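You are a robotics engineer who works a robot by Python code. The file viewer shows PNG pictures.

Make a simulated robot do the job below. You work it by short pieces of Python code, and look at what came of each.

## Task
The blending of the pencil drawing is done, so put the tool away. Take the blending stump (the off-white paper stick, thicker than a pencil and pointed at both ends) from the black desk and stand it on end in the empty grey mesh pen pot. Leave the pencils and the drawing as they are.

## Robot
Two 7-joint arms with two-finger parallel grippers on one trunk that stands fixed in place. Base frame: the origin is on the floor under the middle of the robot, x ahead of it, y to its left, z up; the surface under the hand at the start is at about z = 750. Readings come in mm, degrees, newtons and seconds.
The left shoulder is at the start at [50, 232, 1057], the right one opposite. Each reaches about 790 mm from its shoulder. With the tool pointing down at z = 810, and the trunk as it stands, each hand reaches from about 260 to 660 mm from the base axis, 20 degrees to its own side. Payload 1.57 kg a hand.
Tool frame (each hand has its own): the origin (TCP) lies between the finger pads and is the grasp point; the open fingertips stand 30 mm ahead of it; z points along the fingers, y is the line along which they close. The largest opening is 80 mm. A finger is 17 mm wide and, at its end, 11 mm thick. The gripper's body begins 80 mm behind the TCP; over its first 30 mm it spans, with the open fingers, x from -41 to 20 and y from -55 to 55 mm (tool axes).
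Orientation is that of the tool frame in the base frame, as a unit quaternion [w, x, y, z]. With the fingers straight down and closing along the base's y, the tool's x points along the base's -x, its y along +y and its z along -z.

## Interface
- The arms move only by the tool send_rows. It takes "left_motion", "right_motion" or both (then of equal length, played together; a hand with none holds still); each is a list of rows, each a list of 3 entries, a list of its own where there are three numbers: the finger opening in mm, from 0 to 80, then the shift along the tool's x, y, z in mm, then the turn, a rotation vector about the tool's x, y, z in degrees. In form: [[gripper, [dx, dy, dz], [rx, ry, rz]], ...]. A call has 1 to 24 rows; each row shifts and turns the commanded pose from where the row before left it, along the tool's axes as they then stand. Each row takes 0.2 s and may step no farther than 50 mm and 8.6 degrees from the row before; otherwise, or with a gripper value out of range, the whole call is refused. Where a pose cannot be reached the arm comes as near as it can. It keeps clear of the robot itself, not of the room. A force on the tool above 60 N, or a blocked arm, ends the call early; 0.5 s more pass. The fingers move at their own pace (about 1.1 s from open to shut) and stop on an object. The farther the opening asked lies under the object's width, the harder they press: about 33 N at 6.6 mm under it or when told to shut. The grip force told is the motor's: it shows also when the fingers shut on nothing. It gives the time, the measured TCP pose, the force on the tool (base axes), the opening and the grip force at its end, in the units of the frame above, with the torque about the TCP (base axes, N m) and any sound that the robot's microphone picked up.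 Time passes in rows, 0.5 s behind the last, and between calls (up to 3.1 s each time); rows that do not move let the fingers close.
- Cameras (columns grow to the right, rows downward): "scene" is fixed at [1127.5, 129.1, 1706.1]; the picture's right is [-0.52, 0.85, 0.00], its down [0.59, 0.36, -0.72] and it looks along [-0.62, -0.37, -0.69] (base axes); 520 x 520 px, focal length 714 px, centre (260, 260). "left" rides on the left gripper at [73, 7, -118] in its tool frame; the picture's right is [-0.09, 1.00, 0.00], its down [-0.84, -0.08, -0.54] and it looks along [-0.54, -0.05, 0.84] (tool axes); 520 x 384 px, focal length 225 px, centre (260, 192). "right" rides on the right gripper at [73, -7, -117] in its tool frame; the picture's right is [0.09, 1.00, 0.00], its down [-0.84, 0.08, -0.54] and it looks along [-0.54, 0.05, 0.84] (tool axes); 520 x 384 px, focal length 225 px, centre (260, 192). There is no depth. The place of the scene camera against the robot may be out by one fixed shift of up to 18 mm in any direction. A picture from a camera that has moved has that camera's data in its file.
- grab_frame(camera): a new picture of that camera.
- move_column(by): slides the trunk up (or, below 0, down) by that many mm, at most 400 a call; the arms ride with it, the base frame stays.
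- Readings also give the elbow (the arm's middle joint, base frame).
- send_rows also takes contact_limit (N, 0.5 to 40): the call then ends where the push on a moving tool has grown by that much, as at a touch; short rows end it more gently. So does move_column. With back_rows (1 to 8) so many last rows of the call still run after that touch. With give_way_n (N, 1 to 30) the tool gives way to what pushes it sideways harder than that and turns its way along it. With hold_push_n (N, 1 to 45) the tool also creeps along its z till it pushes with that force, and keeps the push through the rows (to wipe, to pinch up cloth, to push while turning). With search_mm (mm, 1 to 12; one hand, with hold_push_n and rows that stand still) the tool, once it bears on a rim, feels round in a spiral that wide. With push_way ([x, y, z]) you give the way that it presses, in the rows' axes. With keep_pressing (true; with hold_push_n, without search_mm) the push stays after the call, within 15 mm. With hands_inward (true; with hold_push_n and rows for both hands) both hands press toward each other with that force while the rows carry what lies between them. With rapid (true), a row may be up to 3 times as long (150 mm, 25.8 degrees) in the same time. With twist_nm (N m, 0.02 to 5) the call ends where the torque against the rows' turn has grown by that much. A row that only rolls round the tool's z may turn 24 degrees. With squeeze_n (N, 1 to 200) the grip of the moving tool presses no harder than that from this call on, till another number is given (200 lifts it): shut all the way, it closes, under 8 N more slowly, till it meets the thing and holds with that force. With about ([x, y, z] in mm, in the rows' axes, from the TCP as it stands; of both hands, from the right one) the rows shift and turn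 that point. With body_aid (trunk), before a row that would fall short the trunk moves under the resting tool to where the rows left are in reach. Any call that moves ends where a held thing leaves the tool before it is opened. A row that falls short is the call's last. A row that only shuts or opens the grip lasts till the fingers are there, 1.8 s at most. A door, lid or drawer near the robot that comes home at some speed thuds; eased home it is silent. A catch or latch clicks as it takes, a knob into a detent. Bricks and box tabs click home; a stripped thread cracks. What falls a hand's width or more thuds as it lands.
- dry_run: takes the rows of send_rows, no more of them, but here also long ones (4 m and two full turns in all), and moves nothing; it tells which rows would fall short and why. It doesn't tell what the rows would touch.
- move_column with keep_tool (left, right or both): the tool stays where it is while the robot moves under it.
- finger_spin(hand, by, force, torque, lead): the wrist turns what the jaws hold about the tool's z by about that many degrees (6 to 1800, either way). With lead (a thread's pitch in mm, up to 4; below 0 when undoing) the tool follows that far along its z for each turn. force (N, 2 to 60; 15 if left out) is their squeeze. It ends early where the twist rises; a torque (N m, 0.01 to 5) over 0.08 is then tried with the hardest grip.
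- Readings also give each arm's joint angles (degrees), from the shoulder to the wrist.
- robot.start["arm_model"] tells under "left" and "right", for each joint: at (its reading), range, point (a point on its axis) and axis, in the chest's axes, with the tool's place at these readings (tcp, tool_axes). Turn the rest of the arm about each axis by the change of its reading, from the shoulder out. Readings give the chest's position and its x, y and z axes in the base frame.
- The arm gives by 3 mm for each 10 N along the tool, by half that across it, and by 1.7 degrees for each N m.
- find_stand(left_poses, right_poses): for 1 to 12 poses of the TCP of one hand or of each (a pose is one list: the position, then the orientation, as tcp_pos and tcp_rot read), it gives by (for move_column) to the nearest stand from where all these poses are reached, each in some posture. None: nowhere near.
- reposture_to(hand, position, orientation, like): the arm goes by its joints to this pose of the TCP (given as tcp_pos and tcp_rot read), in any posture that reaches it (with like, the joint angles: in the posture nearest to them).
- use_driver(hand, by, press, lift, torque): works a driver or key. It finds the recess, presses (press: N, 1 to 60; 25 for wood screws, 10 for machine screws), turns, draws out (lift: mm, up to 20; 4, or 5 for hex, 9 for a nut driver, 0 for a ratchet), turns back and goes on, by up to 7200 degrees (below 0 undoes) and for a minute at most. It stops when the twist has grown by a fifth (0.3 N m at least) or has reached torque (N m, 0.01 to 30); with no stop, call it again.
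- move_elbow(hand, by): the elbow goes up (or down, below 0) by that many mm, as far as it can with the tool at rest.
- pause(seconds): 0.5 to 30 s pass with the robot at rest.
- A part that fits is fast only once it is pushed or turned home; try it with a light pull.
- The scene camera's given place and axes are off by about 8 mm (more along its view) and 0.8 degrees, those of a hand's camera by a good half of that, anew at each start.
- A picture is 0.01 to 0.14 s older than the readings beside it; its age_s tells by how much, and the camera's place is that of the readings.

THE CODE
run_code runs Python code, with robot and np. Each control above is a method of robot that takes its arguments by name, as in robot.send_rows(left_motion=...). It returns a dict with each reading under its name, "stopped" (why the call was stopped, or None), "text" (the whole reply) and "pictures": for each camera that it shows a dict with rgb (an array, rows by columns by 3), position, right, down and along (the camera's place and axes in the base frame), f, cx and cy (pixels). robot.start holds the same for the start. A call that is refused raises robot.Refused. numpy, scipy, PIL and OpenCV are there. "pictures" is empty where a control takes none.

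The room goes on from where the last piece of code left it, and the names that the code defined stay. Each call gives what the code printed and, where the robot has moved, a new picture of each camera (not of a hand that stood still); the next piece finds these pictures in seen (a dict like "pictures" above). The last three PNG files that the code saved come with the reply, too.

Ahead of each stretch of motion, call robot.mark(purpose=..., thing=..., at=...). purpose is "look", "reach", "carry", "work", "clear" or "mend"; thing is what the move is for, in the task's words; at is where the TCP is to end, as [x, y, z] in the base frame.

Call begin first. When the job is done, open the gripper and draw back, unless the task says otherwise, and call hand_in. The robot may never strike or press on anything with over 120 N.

Request:
begin()

```text
The code runs in /workdir/runs/start0.
t: 0.0
left_tcp_pos: [473.9, -23.0, 1075.1]
left_tcp_rot: [0.0, 0.0, 1.0, 0.0]
left_wrist_force: [0.0, -0.6, 0.0]
left_wrist_torque: [0.03, 0.02, -0.01]
left_width: 79.9
left_grip_force: 0.2
left_joint angles: [114.9, -4.3, -82.6, 48.6, -74.0, 110.0, -122.6]
left_elbow: [313.8, 191.6, 1181.2]
right_tcp_pos: [385.5, -430.0, 1016.7]
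right_tcp_rot: [0.001, 0.0, 1.0, 0.0]
right_wrist_force: [0.3, 0.5, 0.5]
right_wrist_torque: [0.0, 0.0, 0.02]
right_width: 79.9
right_grip_force: 0.0
right_joint angles: [-14.3, 120.6, 21.7, 93.6, 119.8, -92.7, 14.0]
right_elbow: [109.4, -481.4, 1205.3]
trunk travel left (down, up): [-225.0, 218.0]
chest position: [-0.0, 0.7, 1057.9]
chest axes: [[1.0, 0.0002, 0.0], [-0.0002, 1.0, 0.0], [0.0, 0.0, 1.0]]
at 0 s; pictures: scene, right, left
```

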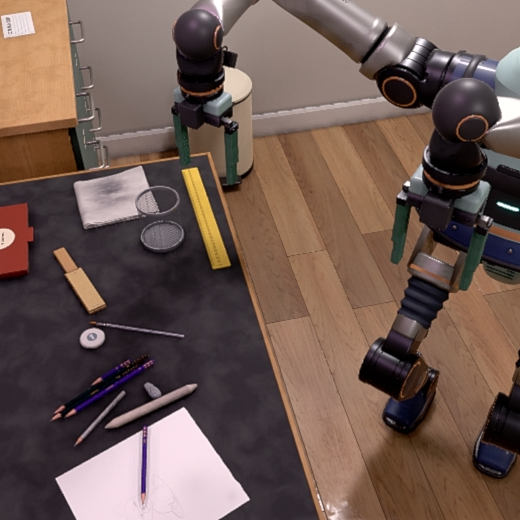

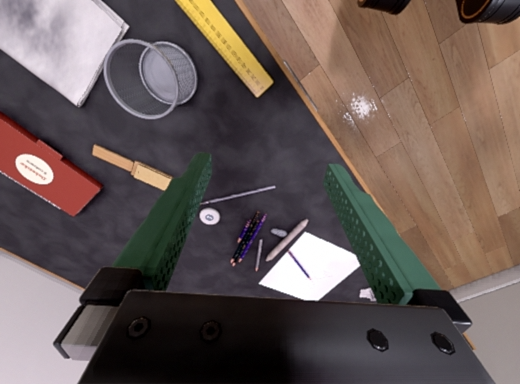

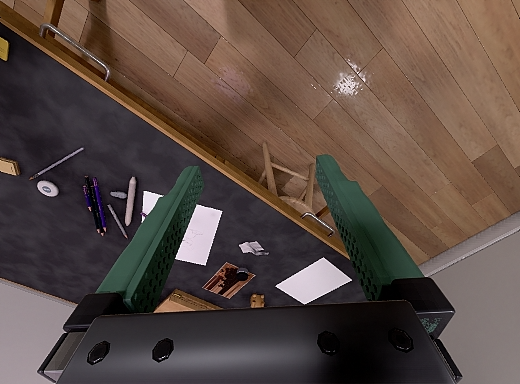

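```python
from PIL import Image
import json
print(robot.start.keys())
P0=robot.start['pictures']
for k,v in P0.items():
    print(k,{a:b for a,b in v.items() if a!='rgb'})
print(robot.start['arm_model'])
def crop(p,box,s,name):
    im=Image.fromarray(np.asarray(p['rgb']).astype(np.uint8)).crop(box)
    im=im.resize((im.width*s,im.height*s),Image.BICUBIC); im.save(name)
crop(P0['scene'],(40,310,260,520),5,'a.png')
crop(P0['scene'],(110,150,250,290),7,'b.png')
crop(P0['right'],(190,170,370,310),6,'c.png')
```

```text
dict_keys(['stopped', 'text', 't', 'left_tcp_pos', 'left_tcp_rot', 'left_wrist_force', 'left_wrist_torque', 'left_width', 'left_grip_force', 'left_joint angles', 'left_elbow', 'right_tcp_pos', 'right_tcp_rot', 'right_wrist_force', 'right_wrist_torque', 'right_width', 'right_grip_force', 'right_joint angles', 'right_elbow', 'trunk travel left (down, up)', 'chest position', 'chest axes', 'pictures', 'arm_model'])
scene {'position': array([1127.5,  129.1, 1706.1]), 'right': array([-0.5193,  0.8546,  0.    ]), 'down': array([ 0.5931,  0.3604, -0.7199]), 'along': array([-0.6152, -0.3738, -0.6941]), 'f': 714.3, 'cx': 260.0, 'cy': 260.0, 'age_s': 0.025}
right {'position': array([ 313.1, -436.3, 1133.6]), 'right': array([-9.210e-02,  9.958e-01, -5.000e-04]), 'down': array([0.8373, 0.0777, 0.5413]), 'along': array([ 0.539 ,  0.0493, -0.8408]), 'f': 224.7, 'cx': 260.0, 'cy': 192.0, 'age_s': 0.045}
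left {'position': array([ 401.3,  -16.4, 1192.1]), 'right': array([9.100e-02, 9.958e-01, 5.000e-04]), 'down': array([ 0.8372, -0.0767,  0.5415]), 'along': array([ 0.5393, -0.0489, -0.8407]), 'f': 224.7, 'cx': 260.0, 'cy': 192.0, 'age_s': 0.039}
{'left': {'at': [114.95, -4.26, -82.59, 48.63, -73.99, 110.04, -122.59], 'range': [[-66.0, 170.0], [-23.0, 147.0], [-147.0, 147.0], [2.0, 144.0], [-164.0, 164.0], [-115.0, 115.0], [-172.0, 172.0]], 'point': [[50.0, 167.7, 0.0], [50.0, 232.1, 0.0], [129.9, 225.5, 37.2], [313.9, 190.4, 125.6], [375.2, 130.2, 162.0], [473.4, -23.1, 228.4], [473.4, -23.1, 173.4]], 'axis': [[0.0, -1.0, 0.0], [-0.4218, 0.0, 0.9067], [-0.9042, 0.0743, -0.4206], [0.4096, -0.1287, -0.9032], [-0.5067, 0.7912, -0.3425], [0.8422, 0.5392, -0.0003], [0.0004, 0.0, 1.0]], 'slides': [False, False, False, False, False, False, False], 'tcp': [473.4, -23.1, 18.4], 'tool_axes': [[-1.0, -0.0006, 0.0004], [-0.0006, 1.0, 0.0], [-0.0004, 0.0, -1.0]]}, 'right': {'at': [-14.34, 120.6, 21.7, 93.64, 119.85, -92.68, 14.02], 'range': [[-66.0, 170.0], [-23.0, 147.0], [-147.0, 147.0], [2.0, 144.0], [-164.0, 164.0], [-115.0, 115.0], [-172.0, 172.0]], 'point': [[50.0, -167.7, 0.0], [50.0, -232.1, 0.0], [61.1, -308.1, 43.6], [106.7, -481.8, 146.8], [198.8, -476.6, 161.0], [386.6, -429.6, 170.1], [386.6, -429.6, 115.1]], 'axis': [[0.0, -1.0, 0.0], [-0.9689, 0.0, 0.2476], [0.126, -0.8607, 0.4932], [-0.1603, 0.473, 0.8664], [0.969, 0.2425, 0.0469], [0.2427, -0.9701, 0.0001], [0.0001, 0.0, -1.0]], 'slides': [False, False, False, False, False, False, False], 'tcp': [386.7, -429.7, -39.9], 'tool_axes': [[-1.0, -0.0004, -0.0001], [-0.0004, 1.0, 0.0], [0.0001, 0.0, -1.0]]}}
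at 0 s; pictures: a.png, b.png, c.png
```

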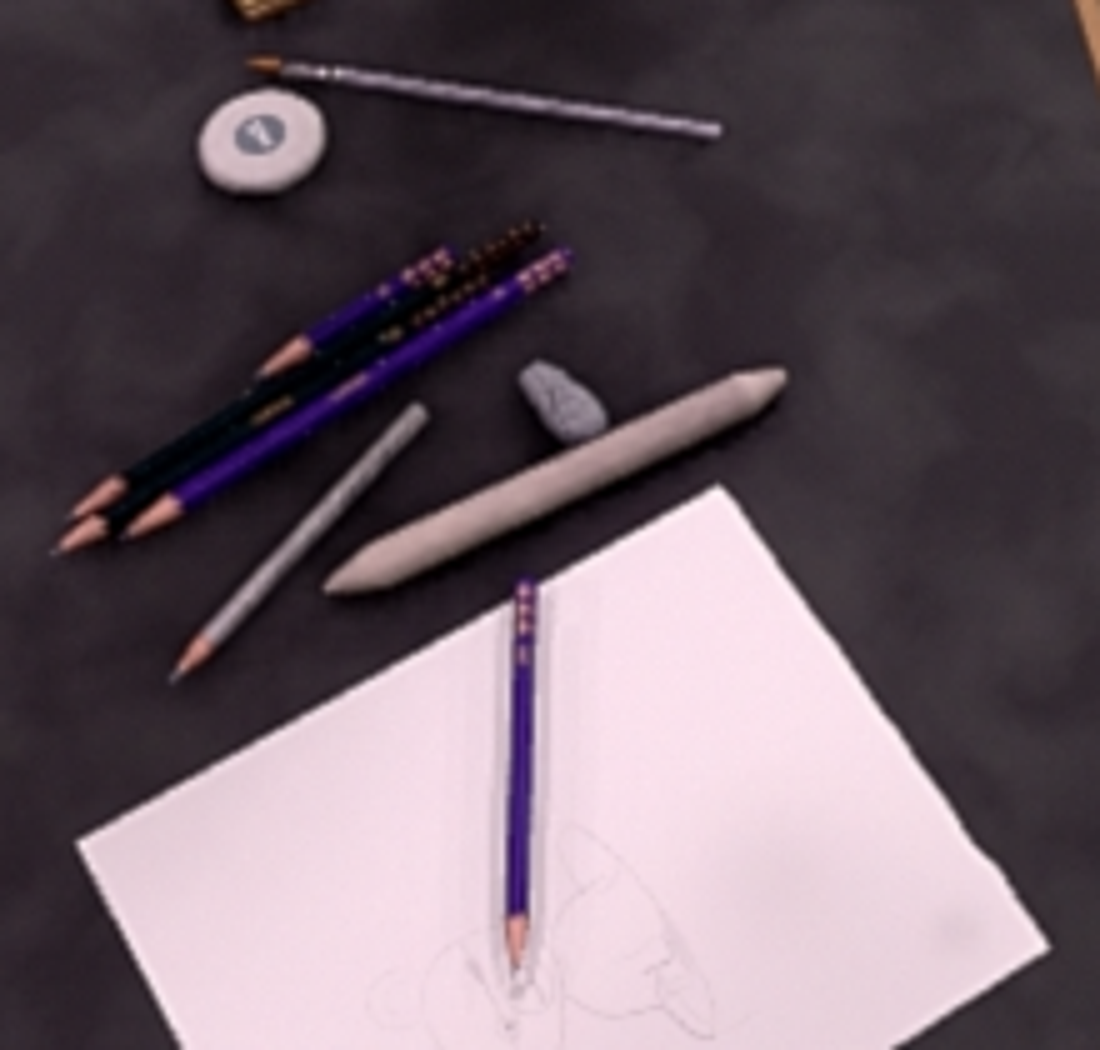

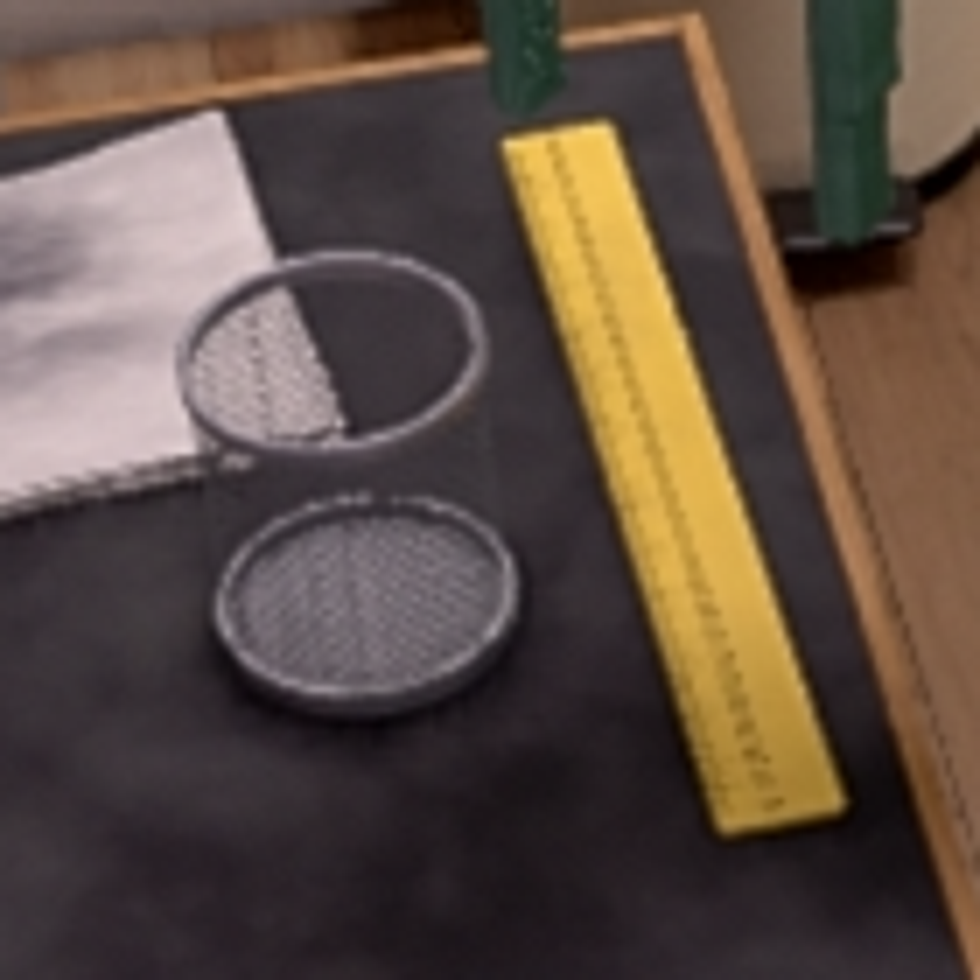

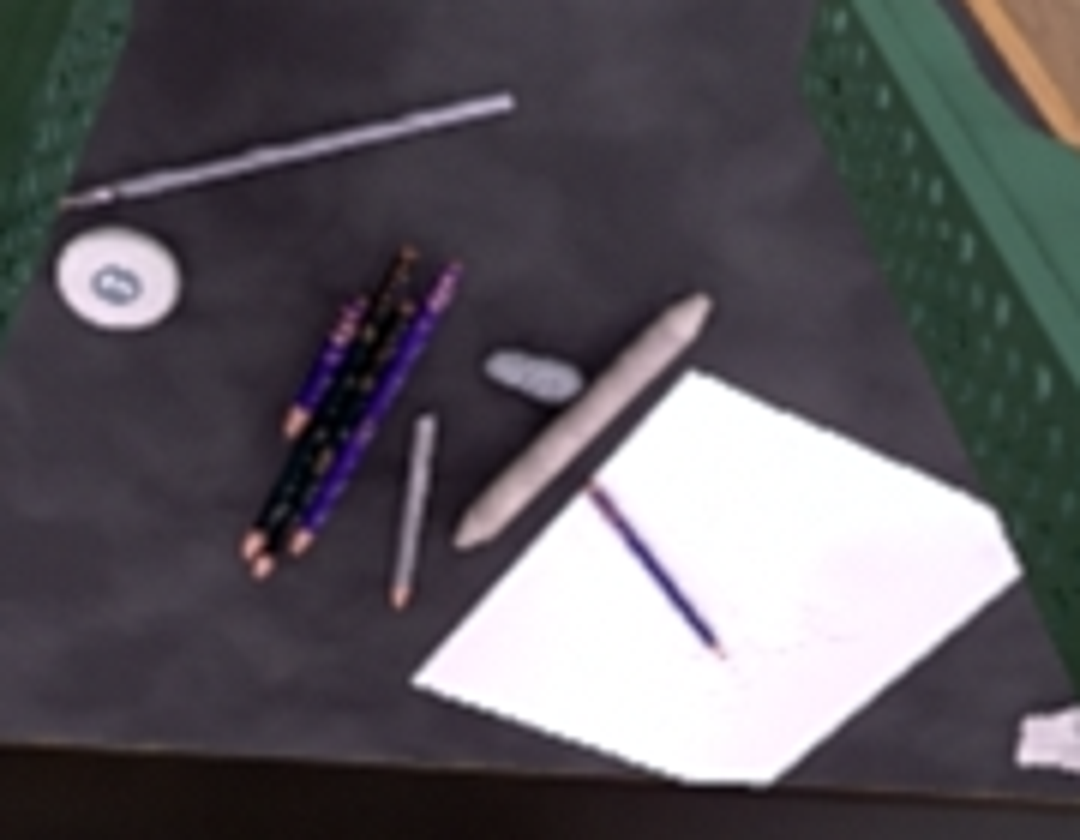

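```python
crop(P0['left'],(20,130,240,290),5,'a.png')
crop(P0['right'],(80,10,290,140),5,'b.png')
def ray(p,u,v):
    d=np.array(p['along'])+np.array(p['right'])*(u-p['cx'])/p['f']+np.array(p['down'])*(v-p['cy'])/p['f']
    return np.array(p['position'],float),d/np.linalg.norm(d)
def onz(p,u,v,z):
    o,d=ray(p,u,v); return o+d*(z-o[2])/d[2]
def tri(obs):
    A=np.zeros((3,3));b=np.zeros(3);rs=[]
    for p,u,v in obs:
        o,d=ray(p,u,v);M=np.eye(3)-np.outer(d,d);A+=M;b+=M@o;rs.append((M,o))
    x=np.linalg.solve(A,b)
    return x,[round(float(np.linalg.norm(M@(x-o))),1) for M,o in rs]
def proj(p,X):
    d=np.array(X)-np.array(p['position']);z=d@p['along']
    return np.array([p['cx']+p['f']*(d@p['right'])/z,p['cy']+p['f']*(d@p['down'])/z])
np.set_printoptions(precision=1,suppress=True)
S,R_,L_=P0['scene'],P0['right'],P0['left']
for n,a,b in [('tipA',(788,376),(708,296)),('tipB',(325,590),(457,546)),('papercorner',(719,483),(692,368)),('papercorner2',(77,843),(412,683)),('eraser',(260,133),(116,285)),('brush',(722,130),(514,101))]:
    sa=(40+a[0]/5,310+a[1]/5);rb=(190+b[0]/6,170+b[1]/6)
    print(n,tri([(S,*sa),(R_,*rb)]),onz(S,*sa,750),onz(R_,*rb,750))
```

```text
tipA (array([ 599.5, -309.5,  775.2]), [1.5, 1.5]) [ 584.5 -320.   750. ] [ 620.5 -301.9  750. ]
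tipB (array([ 735.7, -382.8,  774.4]), [0.1, 0.1]) [ 725.5 -396.3  750. ] [ 764.4 -379.2  750. ]
papercorner (array([ 639.6, -306.8,  768.2]), [0.3, 0.3]) [ 630. -315.  750.] [ 656.  -300.7  750. ]
papercorner2 (array([ 834.8, -392.3,  767.3]), [0.5, 0.5]) [ 829.6 -402.4  750. ] [ 859.  -389.8  750. ]
eraser (array([ 611.5, -513.3,  779.6]), [1.5, 1.5]) [ 595.1 -535.5  750. ] [ 635.4 -518.2  750. ]
brush (array([ 527.8, -386.2,  775.6]), [1.2, 1.2]) [ 510.8 -399.3  750. ] [ 543.9 -383.7  750. ]
at 0 s; pictures: a.png, b.png
```

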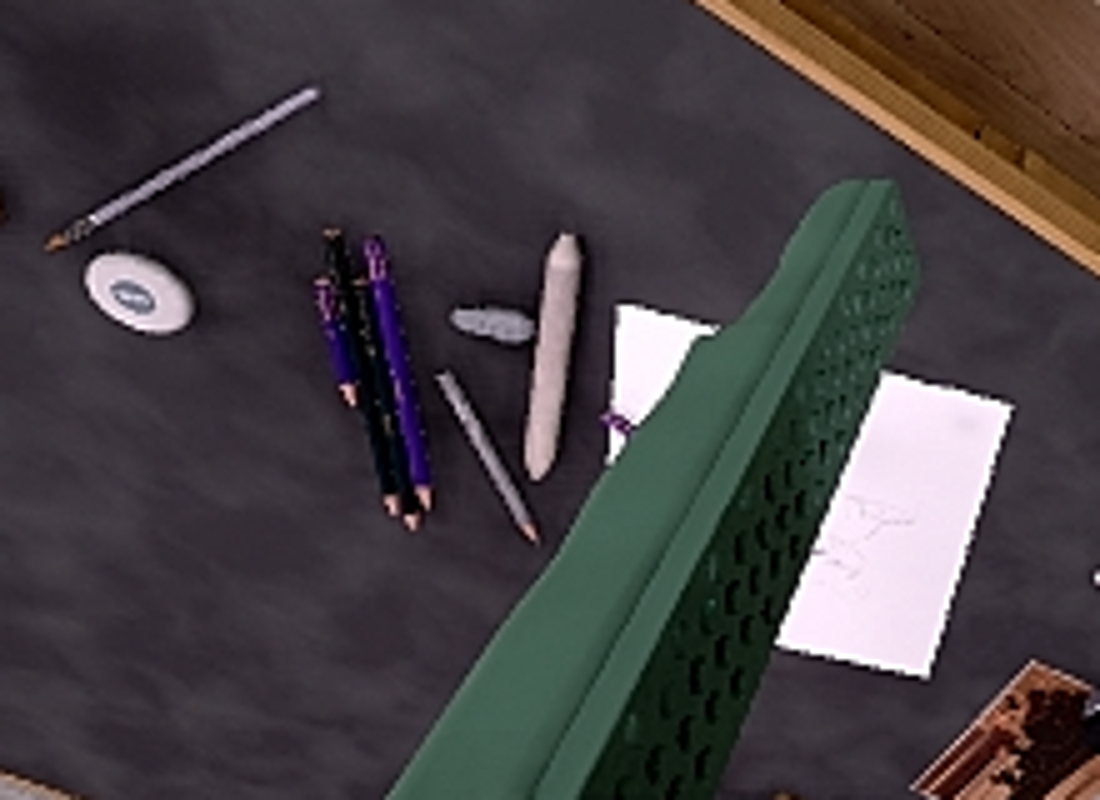

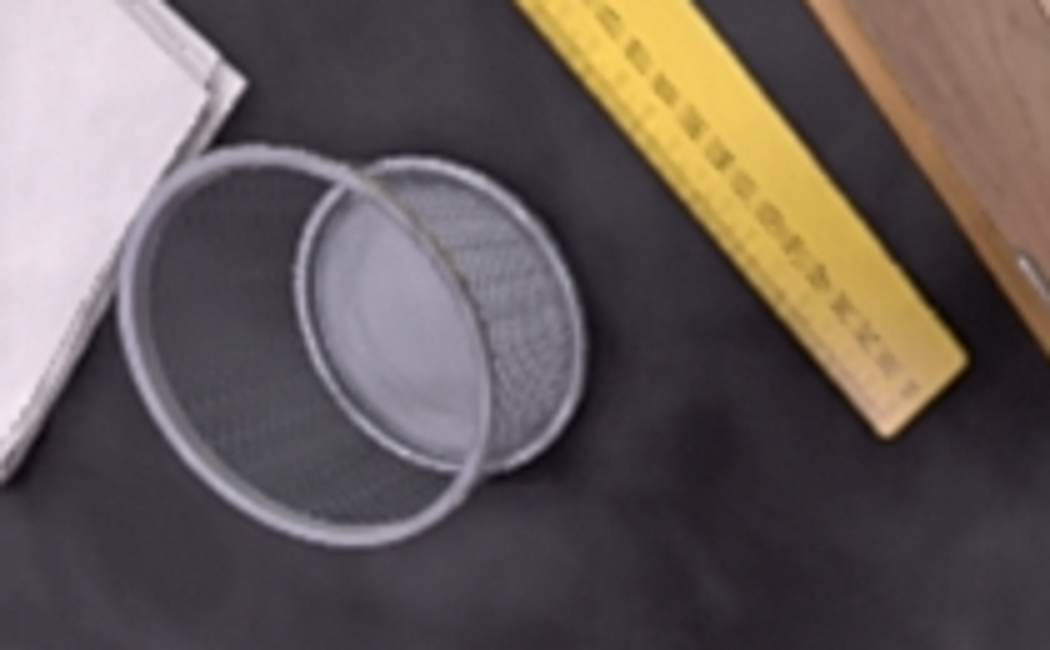

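```python
pts={'tipA':((788,376),(708,296),(568,234)),'tipB':((325,590),(457,546),(536,481)),'pc':((719,483),(692,368),(617,303)),'eraser':((260,133),(116,285),(133,298)),'brush':((722,130),(514,101),(319,92)),'greytip':((172,683),(398,609),(539,546)),'greyend':((422,407),(427,414),(441,373)),'purp':((570,254),(455,264),(372,238)),'pc3':((1050,947),None,(1014,405))}
for n,(a,b,c) in pts.items():
    sa=(S,40+a[0]/5-.5,310+a[1]/5-.5);lc=(L_,20+c[0]/5-.5,130+c[1]/5-.5)
    if b is None: print(n,tri([sa,lc]));continue
    rb=(R_,190+b[0]/6-.5,170+b[1]/6-.5)
    print(n,'all',tri([sa,rb,lc]),'SL',tri([sa,lc]),'RL',tri([rb,lc]))
from scipy.optimize import least_squares
def fitcirc(obs,x0):
    def res(x):
        r=[]
        for p,uv in obs:
            for u,v in uv:
                X=onz(p,u,v,x[2]); r.append(np.hypot(*(X[:2]-x[:2]))-x[3])
        return r
    s=least_squares(res,x0);return s.x,np.std(s.fun)
sS=lambda l:[(110+a/7,150+b/7) for a,b in l]
sR=lambda l:[(80+a/5,10+b/5) for a,b in l]
rimS=sS([(183,370),(230,292),(350,257),(440,278),(481,340),(440,410),(310,452),(220,428)])
rimR=sR([(127,290),(160,195),(255,154),(350,175),(440,250),(488,400),(450,500),(360,538),(240,495),(160,400)])
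print('rim',fitcirc([(S,rimS),(R_,rimR)],[380,-590,860,40]))
botS=sS([(219,610),(260,535),(370,499),(470,517),(514,580),(470,660),(350,698),(260,673)])
botR=sR([(299,275),(330,195),(410,162),(510,200),(582,340),(545,440),(470,468),(350,400)])
print('bot',fitcirc([(S,botS),(R_,botR)],[380,-590,760,40]))
print('ruler',tri([(S,110+722/7,150+838/7),(R_,80+885/5,10+440/5)]),tri([(S,110+850/7,150+812/7),(R_,80+970/5,10+362/5)]))
```

```text
tipA all (array([ 602. , -308.3,  774.1]), [3.7, 3.3, 5.1]) SL (array([ 602.7, -303.8,  780.4]), [2.9, 2.9]) RL (array([ 607.9, -309.1,  766.4]), [1.4, 1.4])
tipB all (array([ 737.7, -381.8,  772.2]), [3.9, 2.0, 5.1]) SL (array([ 737.6, -379.1,  775.1]), [4.2, 4.2]) RL (array([ 745.1, -382.7,  764.8]), [0.2, 0.2])
pc all (array([ 641.9, -305.6,  767. ]), [3.6, 2.7, 5.0]) SL (array([ 642.5, -302.2,  772.1]), [3.4, 3.4]) RL (array([ 647.7, -305.6,  759.7]), [1.4, 1.4])
eraser all (array([ 614.7, -512.6,  776.3]), [6.0, 2.4, 7.2]) SL (array([ 615.9, -508.6,  780.6]), [6.2, 6.2]) RL (array([ 622.5, -516.3,  765.4]), [1.0, 1.0])
brush all (array([ 531.1, -384.7,  772.6]), [5.5, 3.5, 7.3]) SL (array([ 533. , -378.3,  780.1]), [5.2, 5.2]) RL (array([ 537.7, -386.7,  761.5]), [1.6, 1.6])
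greytip all (array([ 784.1, -401.9,  767.9]), [3.9, 1.9, 5.0]) SL (array([ 784. , -399.4,  770.7]), [4.1, 4.1]) RL (array([ 791.8, -403. ,  760.8]), [0.0, 0.0])
greyend all (array([ 669.9, -400.1,  770.5]), [4.5, 2.6, 5.9]) SL (array([ 670.4, -396.3,  775.1]), [4.5, 4.5]) RL (array([ 677.4, -401.6,  761.8]), [0.8, 0.8])
purp all (array([ 598.1, -396.9,  771.3]), [4.8, 2.7, 6.4]) SL (array([ 598.9, -392.4,  776.4]), [4.9, 4.9]) RL (array([ 604.9, -398.6,  761.7]), [0.8, 0.8])
pc3 (array([ 717.2, -136.1,  768.3]), [1.4, 1.4])
rim (array([ 355. , -556.8,  876.9,   37.4]), np.float64(2.7387254615000414))
bot (array([ 355.8, -557.3,  792.6,   38.7]), np.float64(1.9868858485075163))
ruler (array([ 374.6, -432.7,  779.7]), [2.8, 2.8]) (array([ 350.7, -409.5,  780.8]), [4.1, 4.1])
at 0 s; pictures: none, as the robot has not moved
```

```python
from scipy.spatial.transform import Rotation as Rot, Slerp
def q2R(q): return Rot.from_quat([q[1],q[2],q[3],q[0]]).as_matrix()
def R2q(R):
    q=Rot.from_matrix(R).as_quat(); return [q[3],q[0],q[1],q[2]]
def adj(p,d):
    Rm=Rot.from_rotvec(np.radians(d[3:6])).as_matrix()
    q=dict(p);q['position']=np.array(p['position'])+d[:3]
    for k in('right','down','along'): q[k]=Rm@np.array(p[k])
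    return q
obs=[]
names=list(pts)+['r1','r2']
for n,(a,b,c) in pts.items():
    obs.append((n,0,40+a[0]/5,310+a[1]/5));obs.append((n,2,20+c[0]/5,130+c[1]/5))
    if b: obs.append((n,1,190+b[0]/6,170+b[1]/6))
obs+=[('r1',0,110+722/7,150+838/7),('r1',1,80+885/5,10+440/5),('r2',0,110+850/7,150+812/7),('r2',1,80+970/5,10+362/5)]
hts={'tipA':7,'tipB':7,'pc':0,'eraser':9,'brush':2.5,'greytip':3.5,'greyend':3.5,'purp':3.5,'pc3':0,'r1':2,'r2':2}
X0=np.array([tri([([S,R_,L_][c],u,v) for m,c,u,v in obs if m==n])[0] for n in names])
def res(x):
    cams=[adj(p,x[6*i:6*i+6]) for i,p in enumerate([S,R_,L_])]
    zt=x[18];pot=x[19:25];X=x[25:].reshape(-1,3);r=[]
    for n,c,u,v in obs: r+=list((proj(cams[c],X[names.index(n)])-[u,v])/0.6)
    for i,n in enumerate(names): r.append((X[i,2]-zt-hts[n])/1.)
    r+=list(x[0:3]/9)+list(x[3:6]/.5)+list(x[6:9]/2.7)+list(x[9:12]/.28)+list(x[12:15]/2.7)+list(x[15:18]/.28)
    for c,uv,z,rad in[(0,rimS,pot[2],pot[3]),(1,rimR,pot[2],pot[3]),(0,botS,pot[4],pot[5]),(1,botR,pot[4],pot[5])]:
        for u,v in uv: r.append((np.hypot(*(onz(cams[c],u,v,z)[:2]-pot[:2]))-rad)/1.2)
    return np.array(r)
x0=np.r_[np.zeros(18),755,360,-560,860,38,765,38,X0.ravel()]
s=least_squares(res,x0);x=s.x
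print(x[:18].reshape(3,6),'zt',x[18],'pot',x[19:25],np.std(s.fun))
for n,X in zip(names,x[25:].reshape(-1,3)):print(n,X)
Sa,Ra,La=[adj(p,x[6*i:6*i+6]) for i,p in enumerate([S,R_,L_])]
AM=robot.start['arm_model']['right']
def fk(q,chest=np.array([0,0.7,1057.9])):
    Rm=np.eye(3);t=np.zeros(3);J=[]
    for i in range(7):
        a=np.array(AM['axis'][i]);p=np.array(AM['point'][i]);J.append(Rm@p+t+chest)
        Ri=Rot.from_rotvec(a/np.linalg.norm(a)*np.radians(q[i]-AM['at'][i])).as_matrix()
        t=Rm@(p-Ri@p)+t;Rm=Rm@Ri
    return Rm@np.array(AM['tcp'])+t+chest,Rm@np.array(AM['tool_axes']).T,np.array(J)
print(fk(AM['at']))
crop(P0['scene'],(160,70,260,200),7,'a.png')
crop(P0['right'],(140,130,400,320),4,'b.png')
```

```text
[[-2.6 -0.1 -6.8  0.1 -0.7  0.3]
 [ 1.2 -1.4  0.7 -0.1  0.2 -0.1]
 [-1.   1.4 -0.1  0.1 -0.  -0.1]] zt 755.0144761231089 pot [ 358.8 -569.6  849.9   39.6  762.6   40.4] 0.4035481467348404
tipA [ 610.8 -309.4  762.1]
tipB [ 747.9 -383.5  762. ]
pc [ 651.4 -306.8  755.2]
eraser [ 623.5 -517.3  763.8]
brush [ 538.8 -387.6  758.1]
greytip [ 794.6 -403.7  758.3]
greyend [ 679.5 -402.6  758.8]
purp [ 606.8 -399.6  758.6]
pc3 [ 727.8 -137.2  754.9]
r1 [ 380.3 -437.   756.6]
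r2 [ 355.5 -413.1  756.8]
(array([ 386.7, -429. , 1018. ]), array([[-1., -0.,  0.],
       [-0.,  1.,  0.],
       [-0.,  0., -1.]]), array([[  50. , -167. , 1057.9],
       [  50. , -231.4, 1057.9],
       [  61.1, -307.4, 1101.5],
       [ 106.7, -481.1, 1204.7],
       [ 198.8, -475.9, 1218.9],
       [ 386.6, -428.9, 1228. ],
       [ 386.6, -428.9, 1173. ]]))
at 0 s; pictures: a.png, b.png
```

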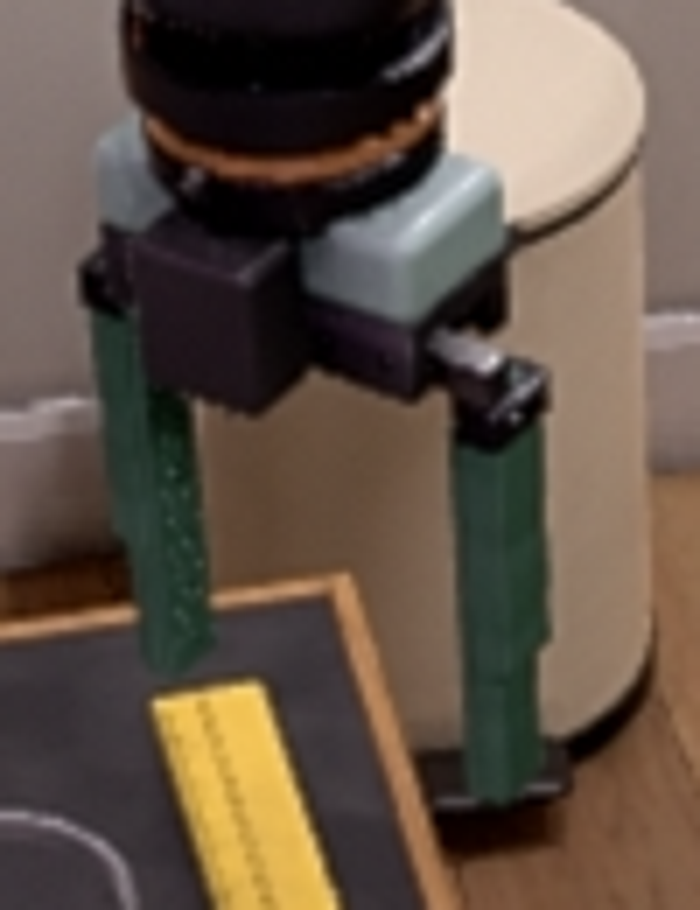

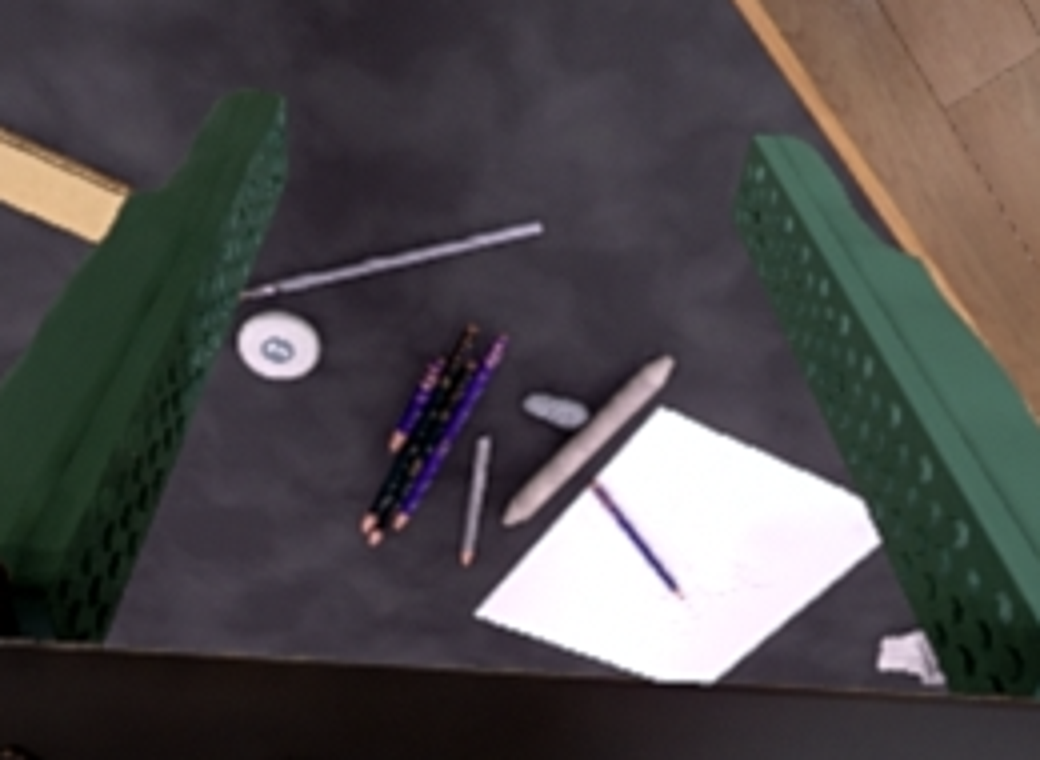

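```python
A=np.array([610.8,-309.4,762.]);B=np.array([747.9,-383.5,762.]);pot=np.array([358.8,-569.6]);zt=755
Z=np.array([0,0,1.])
def Rtool(head,lean):
    h=np.array([np.cos(np.radians(head)),np.sin(np.radians(head)),0]);t=np.radians(lean)
    z=np.sin(t)*h-np.cos(t)*Z;xx=-np.cos(t)*h-np.sin(t)*Z
    return np.c_[xx,np.cross(z,xx),z]
lim=np.array(AM['range'])
def ik(p,Rm,q0,chest=np.array([0,0.7,1057.9]),w=0.02,wc=0.0):
    def r(q):
        a,b,J=fk(q,chest)
        return np.r_[a-p,200*Rot.from_matrix(b@Rm.T).as_rotvec(),w*(q-q0),wc*((q-lim.mean(1))/(np.ptp(lim,axis=1)/2))**4]
    s=least_squares(r,np.clip(q0,lim[:,0]+1.1,lim[:,1]-1.1),bounds=(lim[:,0]+1,lim[:,1]-1),max_nfev=60)
    return s.x,np.linalg.norm(s.fun[:6])
h=(B-A)/np.linalg.norm(B-A);head=np.degrees(np.arctan2(h[1],h[0]));print(head)
G=A+30*h
q0=np.array(AM['at'])
for lean in(20,25,30,35,40,45):
    Rm=Rtool(head,lean);p=G-22*Rm[:,2]
    w=p-210*Rm[:,2]
    q,e=ik(p,Rm,q0,wc=.5)
    print(lean,p,'wristdist',np.linalg.norm(w-[50,-232,1058]).round(),q,round(e,1),fk(q)[2][3],'cam',p+Rm@[73,-7,-117])
    print('   stand',robot.find_stand(right_poses=[list(p)+R2q(Rm)])['text'][:200])
```

```text
-28.390397068896704
20 [ 630.6 -320.1  782.7] wristdist 526.0 [-65.  146.   31.3  78.6 101.8 -37.   65.9] 48.1 [ 283.7 -387.4 1148. ] cam [ 531.7 -274.6  867.6]
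   stand by: -100.0
25 [ 629.  -319.2  781.9] wristdist 510.0 [-65.  146.   31.1  81.2  92.3 -35.6  74.7] 43.5 [ 283.7 -387.5 1148. ] cam [ 524.  -270.4  857.1]
   stand by: -100.0
30 [ 627.5 -318.4  781.1] wristdist 496.0 [-65.  146.   30.7  84.   81.8 -35.   84.4] 40.5 [ 283.7 -387.6 1147.9] cam [ 517.1 -266.7  845.9]
   stand by: -100.0
35 [ 626.1 -317.7  780. ] wristdist 483.0 [-65.  146.   30.1  86.8  70.9 -35.1  94.6] 39.2 [ 283.7 -387.8 1147.8] cam [ 511.1 -263.5  834. ]
   stand by: -100.0
40 [ 624.8 -316.9  778.9] wristdist 472.0 [-65.  146.   29.2  89.6  60.3 -36.1 104.5] 39.8 [ 283.6 -388.  1147.6] cam [ 506.1 -260.8  821.6]
   stand by: -100.0
45 [ 623.5 -316.3  777.6] wristdist 462.0 [-65.  146.   28.3  92.2  50.4 -37.9 113.5] 42.1 [ 283.5 -388.2 1147.4] cam [ 502.  -258.5  808.7]
   stand by: 0.0
at 0 s; pictures: scene
```

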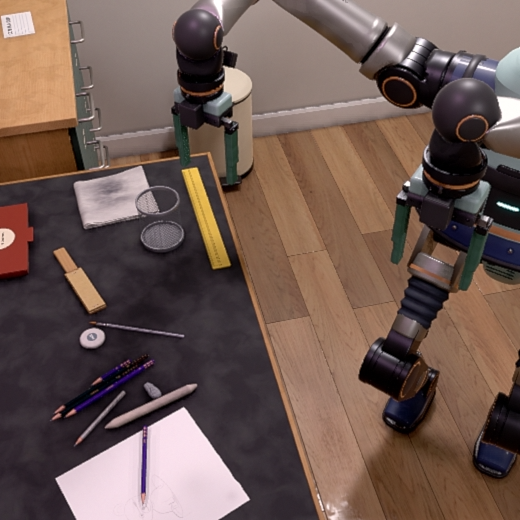

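```python
import time
AX=np.array(AM['axis']);AX=AX/np.linalg.norm(AX,axis=1)[:,None];PT=np.array(AM['point']);AT=np.array(AM['at'])
KK=[np.array([[0,-a[2],a[1]],[a[2],0,-a[0]],[-a[1],a[0],0]]) for a in AX]
TC=np.array(AM['tcp']);TA=np.array(AM['tool_axes']).T
def fkj(q,dz=0):
    ch=np.array([0,0.7,1057.9+dz]);Rm=np.eye(3);t=np.zeros(3);J=[];W=[]
    for i in range(7):
        J.append(Rm@PT[i]+t+ch);W.append(Rm@AX[i]);a=np.radians(q[i]-AT[i])
        Ri=np.eye(3)+np.sin(a)*KK[i]+(1-np.cos(a))*KK[i]@KK[i]
        t=Rm@(PT[i]-Ri@PT[i])+t;Rm=Rm@Ri
    p=Rm@TC+t+ch;J=np.array(J);W=np.array(W)
    return p,Rm@TA,J,np.r_[np.cross(W,p-J).T,200*W.T]*np.pi/180
def ik2(p,Rm,q,dz=0,cen=0.,n=40):
    q=np.array(q,float)
    for it in range(n):
        a,b,J,Jm=fkj(q,dz);e=np.r_[p-a,200*Rot.from_matrix(Rm@b.T).as_rotvec()]
        free=np.ones(7,bool)
        for k in range(3):
            Jf=Jm*free;Ji=Jf.T@np.linalg.inv(Jf@Jf.T+.02*np.eye(6))
            u=(q-lim.mean(1))/(np.ptp(lim,axis=1)/2)
            dq=Ji@e+((np.eye(7)-Ji@Jf)@(-cen*u**7*free) if it<n-6 else 0)
            bad=((q<=lim[:,0]+1)&(dq<0))|((q>=lim[:,1]-1)&(dq>0))
            if not (bad&free).any():break
            free&=~bad
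        dq*=min(1,15/max(1e-9,np.abs(dq).max()));q=np.clip(q+dq,lim[:,0]+1,lim[:,1]-1)
        if cen==0 and np.linalg.norm(e)<.05:break
    a,b,J,Jm=fkj(q,dz)
    return q,np.linalg.norm(np.r_[p-a,200*Rot.from_matrix(Rm@b.T).as_rotvec()]),J[3]
def marg(q):return np.minimum(q-lim[:,0],lim[:,1]-q).min()
rng=np.random.default_rng(0)
def sols(p,Rm,dz,n=14):
    out=[]
    for i in range(n):
        q,e,el=ik2(p,Rm,q0 if i==0 else rng.uniform(lim[:,0],lim[:,1]),dz,cen=10)
        if e<1 and not any(np.abs(q-o[0]).max()<30 for o in out):out.append((q,el))
    return out
for dz in(0,-100,-180):
  for lean in(25,35):
    Rm=Rtool(head,lean);p=G-22*Rm[:,2]
    print('dz',dz,'lean',lean)
    for q,el in sols(p,Rm,dz):print('   ',q.round(),el.round(),round(marg(q)))
```

```text
dz 0 lean 25
    [  98.  -22.  124.   65. -106.  -41.  -11.] [ 328. -137. 1083.] 1
    [  66.   34.  -63.   65. -133.   78. -125.] [ 286. -383.  965.] 31
    [  85.   37. -100.   65. -111.   65. -116.] [ 297. -392. 1035.] 47
    [  50.   -6.   20.   65.  154.   87. -169.] [ 288. -205.  886.] 3
dz 0 lean 35
    [105. -22. 140.  75.  75.  19. 159.] [ 323. -133. 1114.] 1
    [ 40.   1.   4.  75. -15. -83.  21.] [ 256. -240.  846.] 24
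    [  87.   39. -107.   75.   56.  -60.   80.] [ 289. -403. 1041.] 40
    [ 50.  30. -42.  75.  22. -81.  53.] [ 260. -369.  903.] 34
dz -100 lean 25
    [  83.   38.  -74.   68. -120.   85. -123.] [ 294. -396.  934.] 30
    [  58.    7.   -2.   68.   -5. -103.   22.] [ 309. -269.  821.] 12
    [ 103.   37. -111.   68.   83.  -69.   62.] [ 292. -393. 1007.] 36
dz -100 lean 35
    [-65. 146.  46.  80.  80. -54.  79.] [ 284. -384. 1054.] 1
    [ 102.   41. -110.   80. -113.   67. -105.] [ 281. -410.  999.] 37
    [  98.   42. -104.   80.   64.  -70.   73.] [ 281. -413.  986.] 43
    [ 52.  -7.  15.  80. -28. -93.   9.] [ 292. -198.  792.] 16
dz -180 lean 25
    [-65. 146.  62.  65.  93. -73.  57.] [ 284. -381.  977.] 1
    [  77.   27.  -40.   64.   36. -104.   43.] [ 314. -355.  832.] 11
    [  70.   -1.   12.   64.  -22. -108.   11.] [ 333. -230.  794.] 7
    [ 108.   36. -104.   64.   84.  -79.   57.] [ 289. -389.  950.] 36
    [ 117.  -22.  123.   64. -120.  -58.   -5.] [ 303. -137.  996.] 1
    [ -65.  146.   62.   65.  -87.   73. -123.] [ 284. -381.  977.] 1
dz -180 lean 35
    [-58. 145.  50.  78.  87. -62.  70.] [ 269. -387. 1001.] 2
    [  61.    1.    4.   78.  162.  105. -165.] [ 317. -238.  752.] 2
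    [  63.   -8.   16.   78.  -31. -101.    6.] [ 318. -196.  760.] 14
    [104.  41. -98.  78.  68. -79.  66.] [ 278. -411.  931.] 36
    [  64.   20.  -20.   78.   12. -106.   35.] [ 309. -323.  770.] 9
    [ 112.   40. -111.   78. -105.   72. -111.] [ 274. -405.  960.] 36
at 0 s; pictures: none, as the robot has not moved
```

```python
def Rpot(hd,lean,tilt=0):
    # tool z heading hd, stump pointing down; camera on top
    return Rtool(hd+180,lean-90+tilt)
lean=30
Rg=Rtool(head,lean);pg=G-22*Rg[:,2]
qg,e,el=ik2(pg,Rg,[87,39,-107,75,56,-60,80],0,cen=10);print(qg,e,el)
tipT=Rg.T@(B-pg);print('tip in tool',tipT)
for hd in range(-180,180,20):
    Rp=Rpot(hd,lean)
    for zz in (760,875):
        p=np.r_[pot,zz]-Rp@tipT
        print(hd,zz,p.round(),[(list(q.round().astype(int)),list(el.round().astype(int)),round(marg(q))) for q,el in sols(p,Rp,0,12) if marg(q)>6].__repr__().replace('np.int64','').replace('(','').replace(')',''))
```

```text
[ 81.4  38.9 -94.4  70.7  58.3 -65.8  69.7] 1.7673153843111885e-13 [ 288.6 -400.9 1020.2]
tip in tool [-109.    -0.    84.9]
-180 760 [ 378. -570.  897.] []
-180 875 [ 378. -570. 1012.] []
-160 760 [ 377. -563.  897.] [[86, 13, 99, 32, 30, 108, 110], [332, -317, 1036], 7]
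-160 875 [ 377. -563. 1012.] []
-140 760 [ 373. -557.  897.] [[66, -3, 60, 65, 64, 96, 78], [324, -233, 948], 19, [62, 0, 51, 65, -108, -101, -104], [316, -246, 930], 14]
-140 875 [ 373. -557. 1012.] [[77, -1, 53, 65, -122, -100, -113], [340, -243, 1004], 15, [77, -1, 54, 65, 58, 100, 67], [340, -242, 1005], 15, [123, 4, 139, 65, 154, -86, -68], [303, -267, 1205], 8]
-120 760 [ 368. -553.  897.] [[-52, 138, 14, 88, 88, -97, -35], [236, -426, 1178], 9, [46, -3, 37, 88, -90, -94, -125], [273, -227, 865], 20, [-52, 138, 14, 88, -92, 97, 145], [236, -426, 1178], 9]
-120 875 [ 368. -553. 1012.] [[-36, 140, 11, 88, 91, -104, -47], [199, -418, 1232], 7, [63, -4, 38, 88, 78, 94, 43], [319, -224, 937], 19, [-35, 141, 10, 88, -89, 104, 133], [199, -416, 1234], 6]
-100 760 [ 362. -551.  897.] [[-42, 132, 9, 107, 71, -92, -36], [196, -450, 1193], 15, [-44, 125, 15, 107, -114, 98, 142], [185, -468, 1171], 17, [122, -12, 140, 107, 131, -28, -49], [305, -184, 1198], 7, [33, -2, 30, 107, -72, -90, -142], [225, -229, 821], 21]
-100 875 [ 362. -551. 1012.] [[-22, 134, 6, 107, 77, -98, -51], [146, -441, 1242], 13, [54, -5, 33, 107, 96, 88, 21], [298, -214, 899], 18]
-80 760 [ 355. -551.  897.] [[-27, 123, -4, 123, 50, -86, -42], [140, -478, 1193], 21, [26, -5, 35, 123, 128, 82, 18], [194, -216, 801], 18, [-26, 116, 0, 123, -134, 92, 133], [125, -496, 1166], 21]
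-80 875 [ 355. -551. 1012.] [[-4, 127, -5, 123, 62, -89, -60], [81, -468, 1232], 20, [48, -2, 33, 123, 119, 91, 0], [280, -230, 873], 21, [-3, 120, -1, 123, -122, 96, 116], [77, -487, 1202], 19]
-60 760 [ 349. -553.  897.] [[1, 118, -32, 132, 28, -73, -53], [64, -497, 1185], 12, [-35, 65, 34, 132, 12, -92, -101], [-2, -503, 954], 12, [122, -10, 130, 132, -1, -41, 54], [305, -198, 1203], 12, [17, 109, -41, 132, -154, 78, 117], [40, -514, 1143], 10, [60, 102, -77, 132, -157, 84, 105], [16, -524, 1083], 7]
-60 875 [ 349. -553. 1012.] [[29, 120, -30, 132, 49, -77, -79], [-1, -492, 1187], 12, [90, 102, -76, 132, 39, -96, -98], [9, -524, 1063], 12, [50, -1, 43, 132, 141, 96, -23], [285, -240, 879], 12, [155, -7, 132, 132, 6, -21, 22], [184, -209, 1320], 12, [63, -13, 53, 132, -46, -84, 144], [314, -183, 935], 10, [120, 102, -103, 132, -144, 100, 77], [17, -524, 1033], 12, [25, 123, -29, 132, -130, 74, 103], [0, -483, 1203], 12, [67, 104, -56, 132, -138, 92, 86], [3, -521, 1090], 12]
-40 760 [ 344. -557.  897.] [[25, 123, -61, 133, 8, -48, -59], [-3, -489, 1192], 11, [109, 121, -115, 133, 22, -60, -110], [-76, -493, 1006], 11, [-40, 47, 50, 133, 23, -69, -133], [-63, -457, 905], 11, [111, -3, 116, 133, 157, 71, -117], [329, -233, 1153], 7, [55, -12, 80, 133, -9, -88, 119], [292, -191, 894], 11]
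-40 875 [ 344. -557. 1012.] [[54, 127, -55, 133, 48, -51, -101], [-75, -477, 1164], 11, [-36, 61, 68, 133, 42, -86, -136], [-20, -497, 950], 11, [80, -8, 70, 133, 144, 96, -70], [341, -211, 1015], 11, [122, 117, -98, 133, -134, 79, 52], [-45, -503, 994], 11, [85, 118, -73, 133, -131, 66, 64], [-71, -500, 1073], 11, [124, 117, -99, 133, 45, -79, -129], [-43, -503, 990], 11]
-20 760 [ 341. -563.  897.] [[48, 126, -81, 126, -7, -18, -67], [-64, -482, 1165], 18, [118, 14, 114, 126, -44, -86, 46], [302, -323, 1182], 18, [29, 128, -73, 126, 147, 22, 146], [-26, -474, 1208], 17, [69, 125, -92, 126, 24, -20, -106], [-93, -484, 1113], 18, [0, 136, -63, 126, -51, -37, -1], [58, -447, 1259], 11, [-43, 41, 61, 126, -126, 54, 11], [-87, -436, 896], 18, [107, 10, 110, 126, 142, 93, -125], [326, -302, 1136], 18]
-20 875 [ 341. -563. 1012.] [[43, 139, -61, 126, 68, -11, -127], [-89, -436, 1219], 8, [153, 8, 108, 126, -69, -61, 51], [187, -293, 1312], 17, [112, 125, -88, 126, 70, -57, -157], [-91, -485, 1002], 15, [-14, 49, 67, 126, -122, 88, 7], [14, -464, 880], 18, [-42, 54, 79, 126, 65, -72, -164], [-52, -481, 938], 8, [133, 4, 98, 126, 118, 80, -120], [267, -270, 1254], 18]
0 760 [ 340. -570.  897.] [[59, 125, -88, 111, 0, 13, -89], [-79, -485, 1137], 22, [113, 130, -109, 111, -80, 38, -28], [-109, -469, 983], 17, [37, 126, -80, 111, 50, 19, -132], [-41, -481, 1186], 21, [-31, 39, 65, 111, -99, 66, -27], [-54, -432, 868], 33, [130, 30, 113, 111, -69, -85, 34], [244, -394, 1210], 30, [-32, 40, 66, 111, 82, -66, 153], [-57, -434, 871], 19]
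0 875 [ 340. -570. 1012.] [[83, 127, -76, 111, -62, 39, -24], [-110, -478, 1082], 20, [138, 17, 98, 111, -77, -90, 51], [238, -336, 1260], 25, [138, 17, 98, 111, 102, 90, -129], [236, -336, 1262], 25]
20 760 [ 341. -576.  897.] [[-24, 47, 64, 93, 97, -81, 129], [-18, -459, 883], 34, [-32, 50, 65, 93, -77, 75, -52], [-36, -467, 903], 34, [-17, 130, -65, 93, -113, -66, 39], [111, -468, 1223], 17, [134, 40, 114, 93, -90, -89, 34], [210, -435, 1199], 26, [117, 122, -110, 93, -54, 57, -62], [-74, -490, 987], 25]
20 875 [ 341. -576. 1012.] [[-21, 59, 73, 93, 100, -90, 142], [8, -495, 931], 25, [79, 120, -75, 93, -36, 57, -59], [-76, -497, 1087], 27, [89, 119, -78, 93, 137, -60, 125], [-74, -499, 1065], 27, [6, 139, -66, 93, -134, -61, 63], [35, -437, 1269], 8, [149, 30, 104, 93, 81, 91, -132], [181, -395, 1266], 21, [9, 138, -65, 93, 42, 59, -115], [25, -441, 1264], 9]
40 760 [ 344. -582.  897.] [[-24, 62, 54, 71, 115, -91, 107], [11, -499, 939], 24, [-23, 120, -54, 71, -133, -80, 47], [113, -493, 1178], 27, [-19, 60, 54, 71, -69, 93, -72], [17, -496, 930], 22, [104, 107, -109, 71, 148, -74, 92], [-14, -519, 1034], 16, [117, 109, -115, 71, -38, 77, -85], [-14, -516, 1016], 32, [-14, 118, -54, 71, 39, 77, -129], [91, -500, 1173], 29]
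40 875 [ 344. -582. 1012.] [[91, 106, -78, 71, 143, -84, 107], [-11, -520, 1061], 21, [-9, 131, -59, 71, -138, -86, 60], [88, -466, 1233], 16, [37, 114, -56, 71, -6, 76, -91], [-4, -507, 1149], 33, [148, 41, 111, 71, 68, 101, -131], [168, -440, 1231], 14, [-20, 71, 64, 71, 115, -99, 120], [32, -516, 982], 16]
60 760 [ 349. -586.  897.] [[12, 77, 7, 42, 126, -107, 83], [83, -518, 997], 8, [11, 81, -3, 42, -43, 104, -100], [79, -522, 1014], 11]
60 875 [ 349. -586. 1012.] [[-25, 94, 33, 41, 148, -108, 88], [79, -524, 1080], 7, [-12, 105, -9, 41, -7, 105, -102], [84, -517, 1123], 10]
80 760 [ 355. -588.  897.] []
80 875 [ 355. -588. 1012.] []
100 760 [ 362. -588.  897.] []
100 875 [ 362. -588. 1012.] []
120 760 [ 368. -586.  897.] []
120 875 [ 368. -586. 1012.] []
140 760 [ 373. -582.  897.] []
140 875 [ 373. -582. 1012.] []
160 760 [ 377. -576.  897.] []
160 875 [ 377. -576. 1012.] []
at 0 s; pictures: none, as the robot has not moved
```

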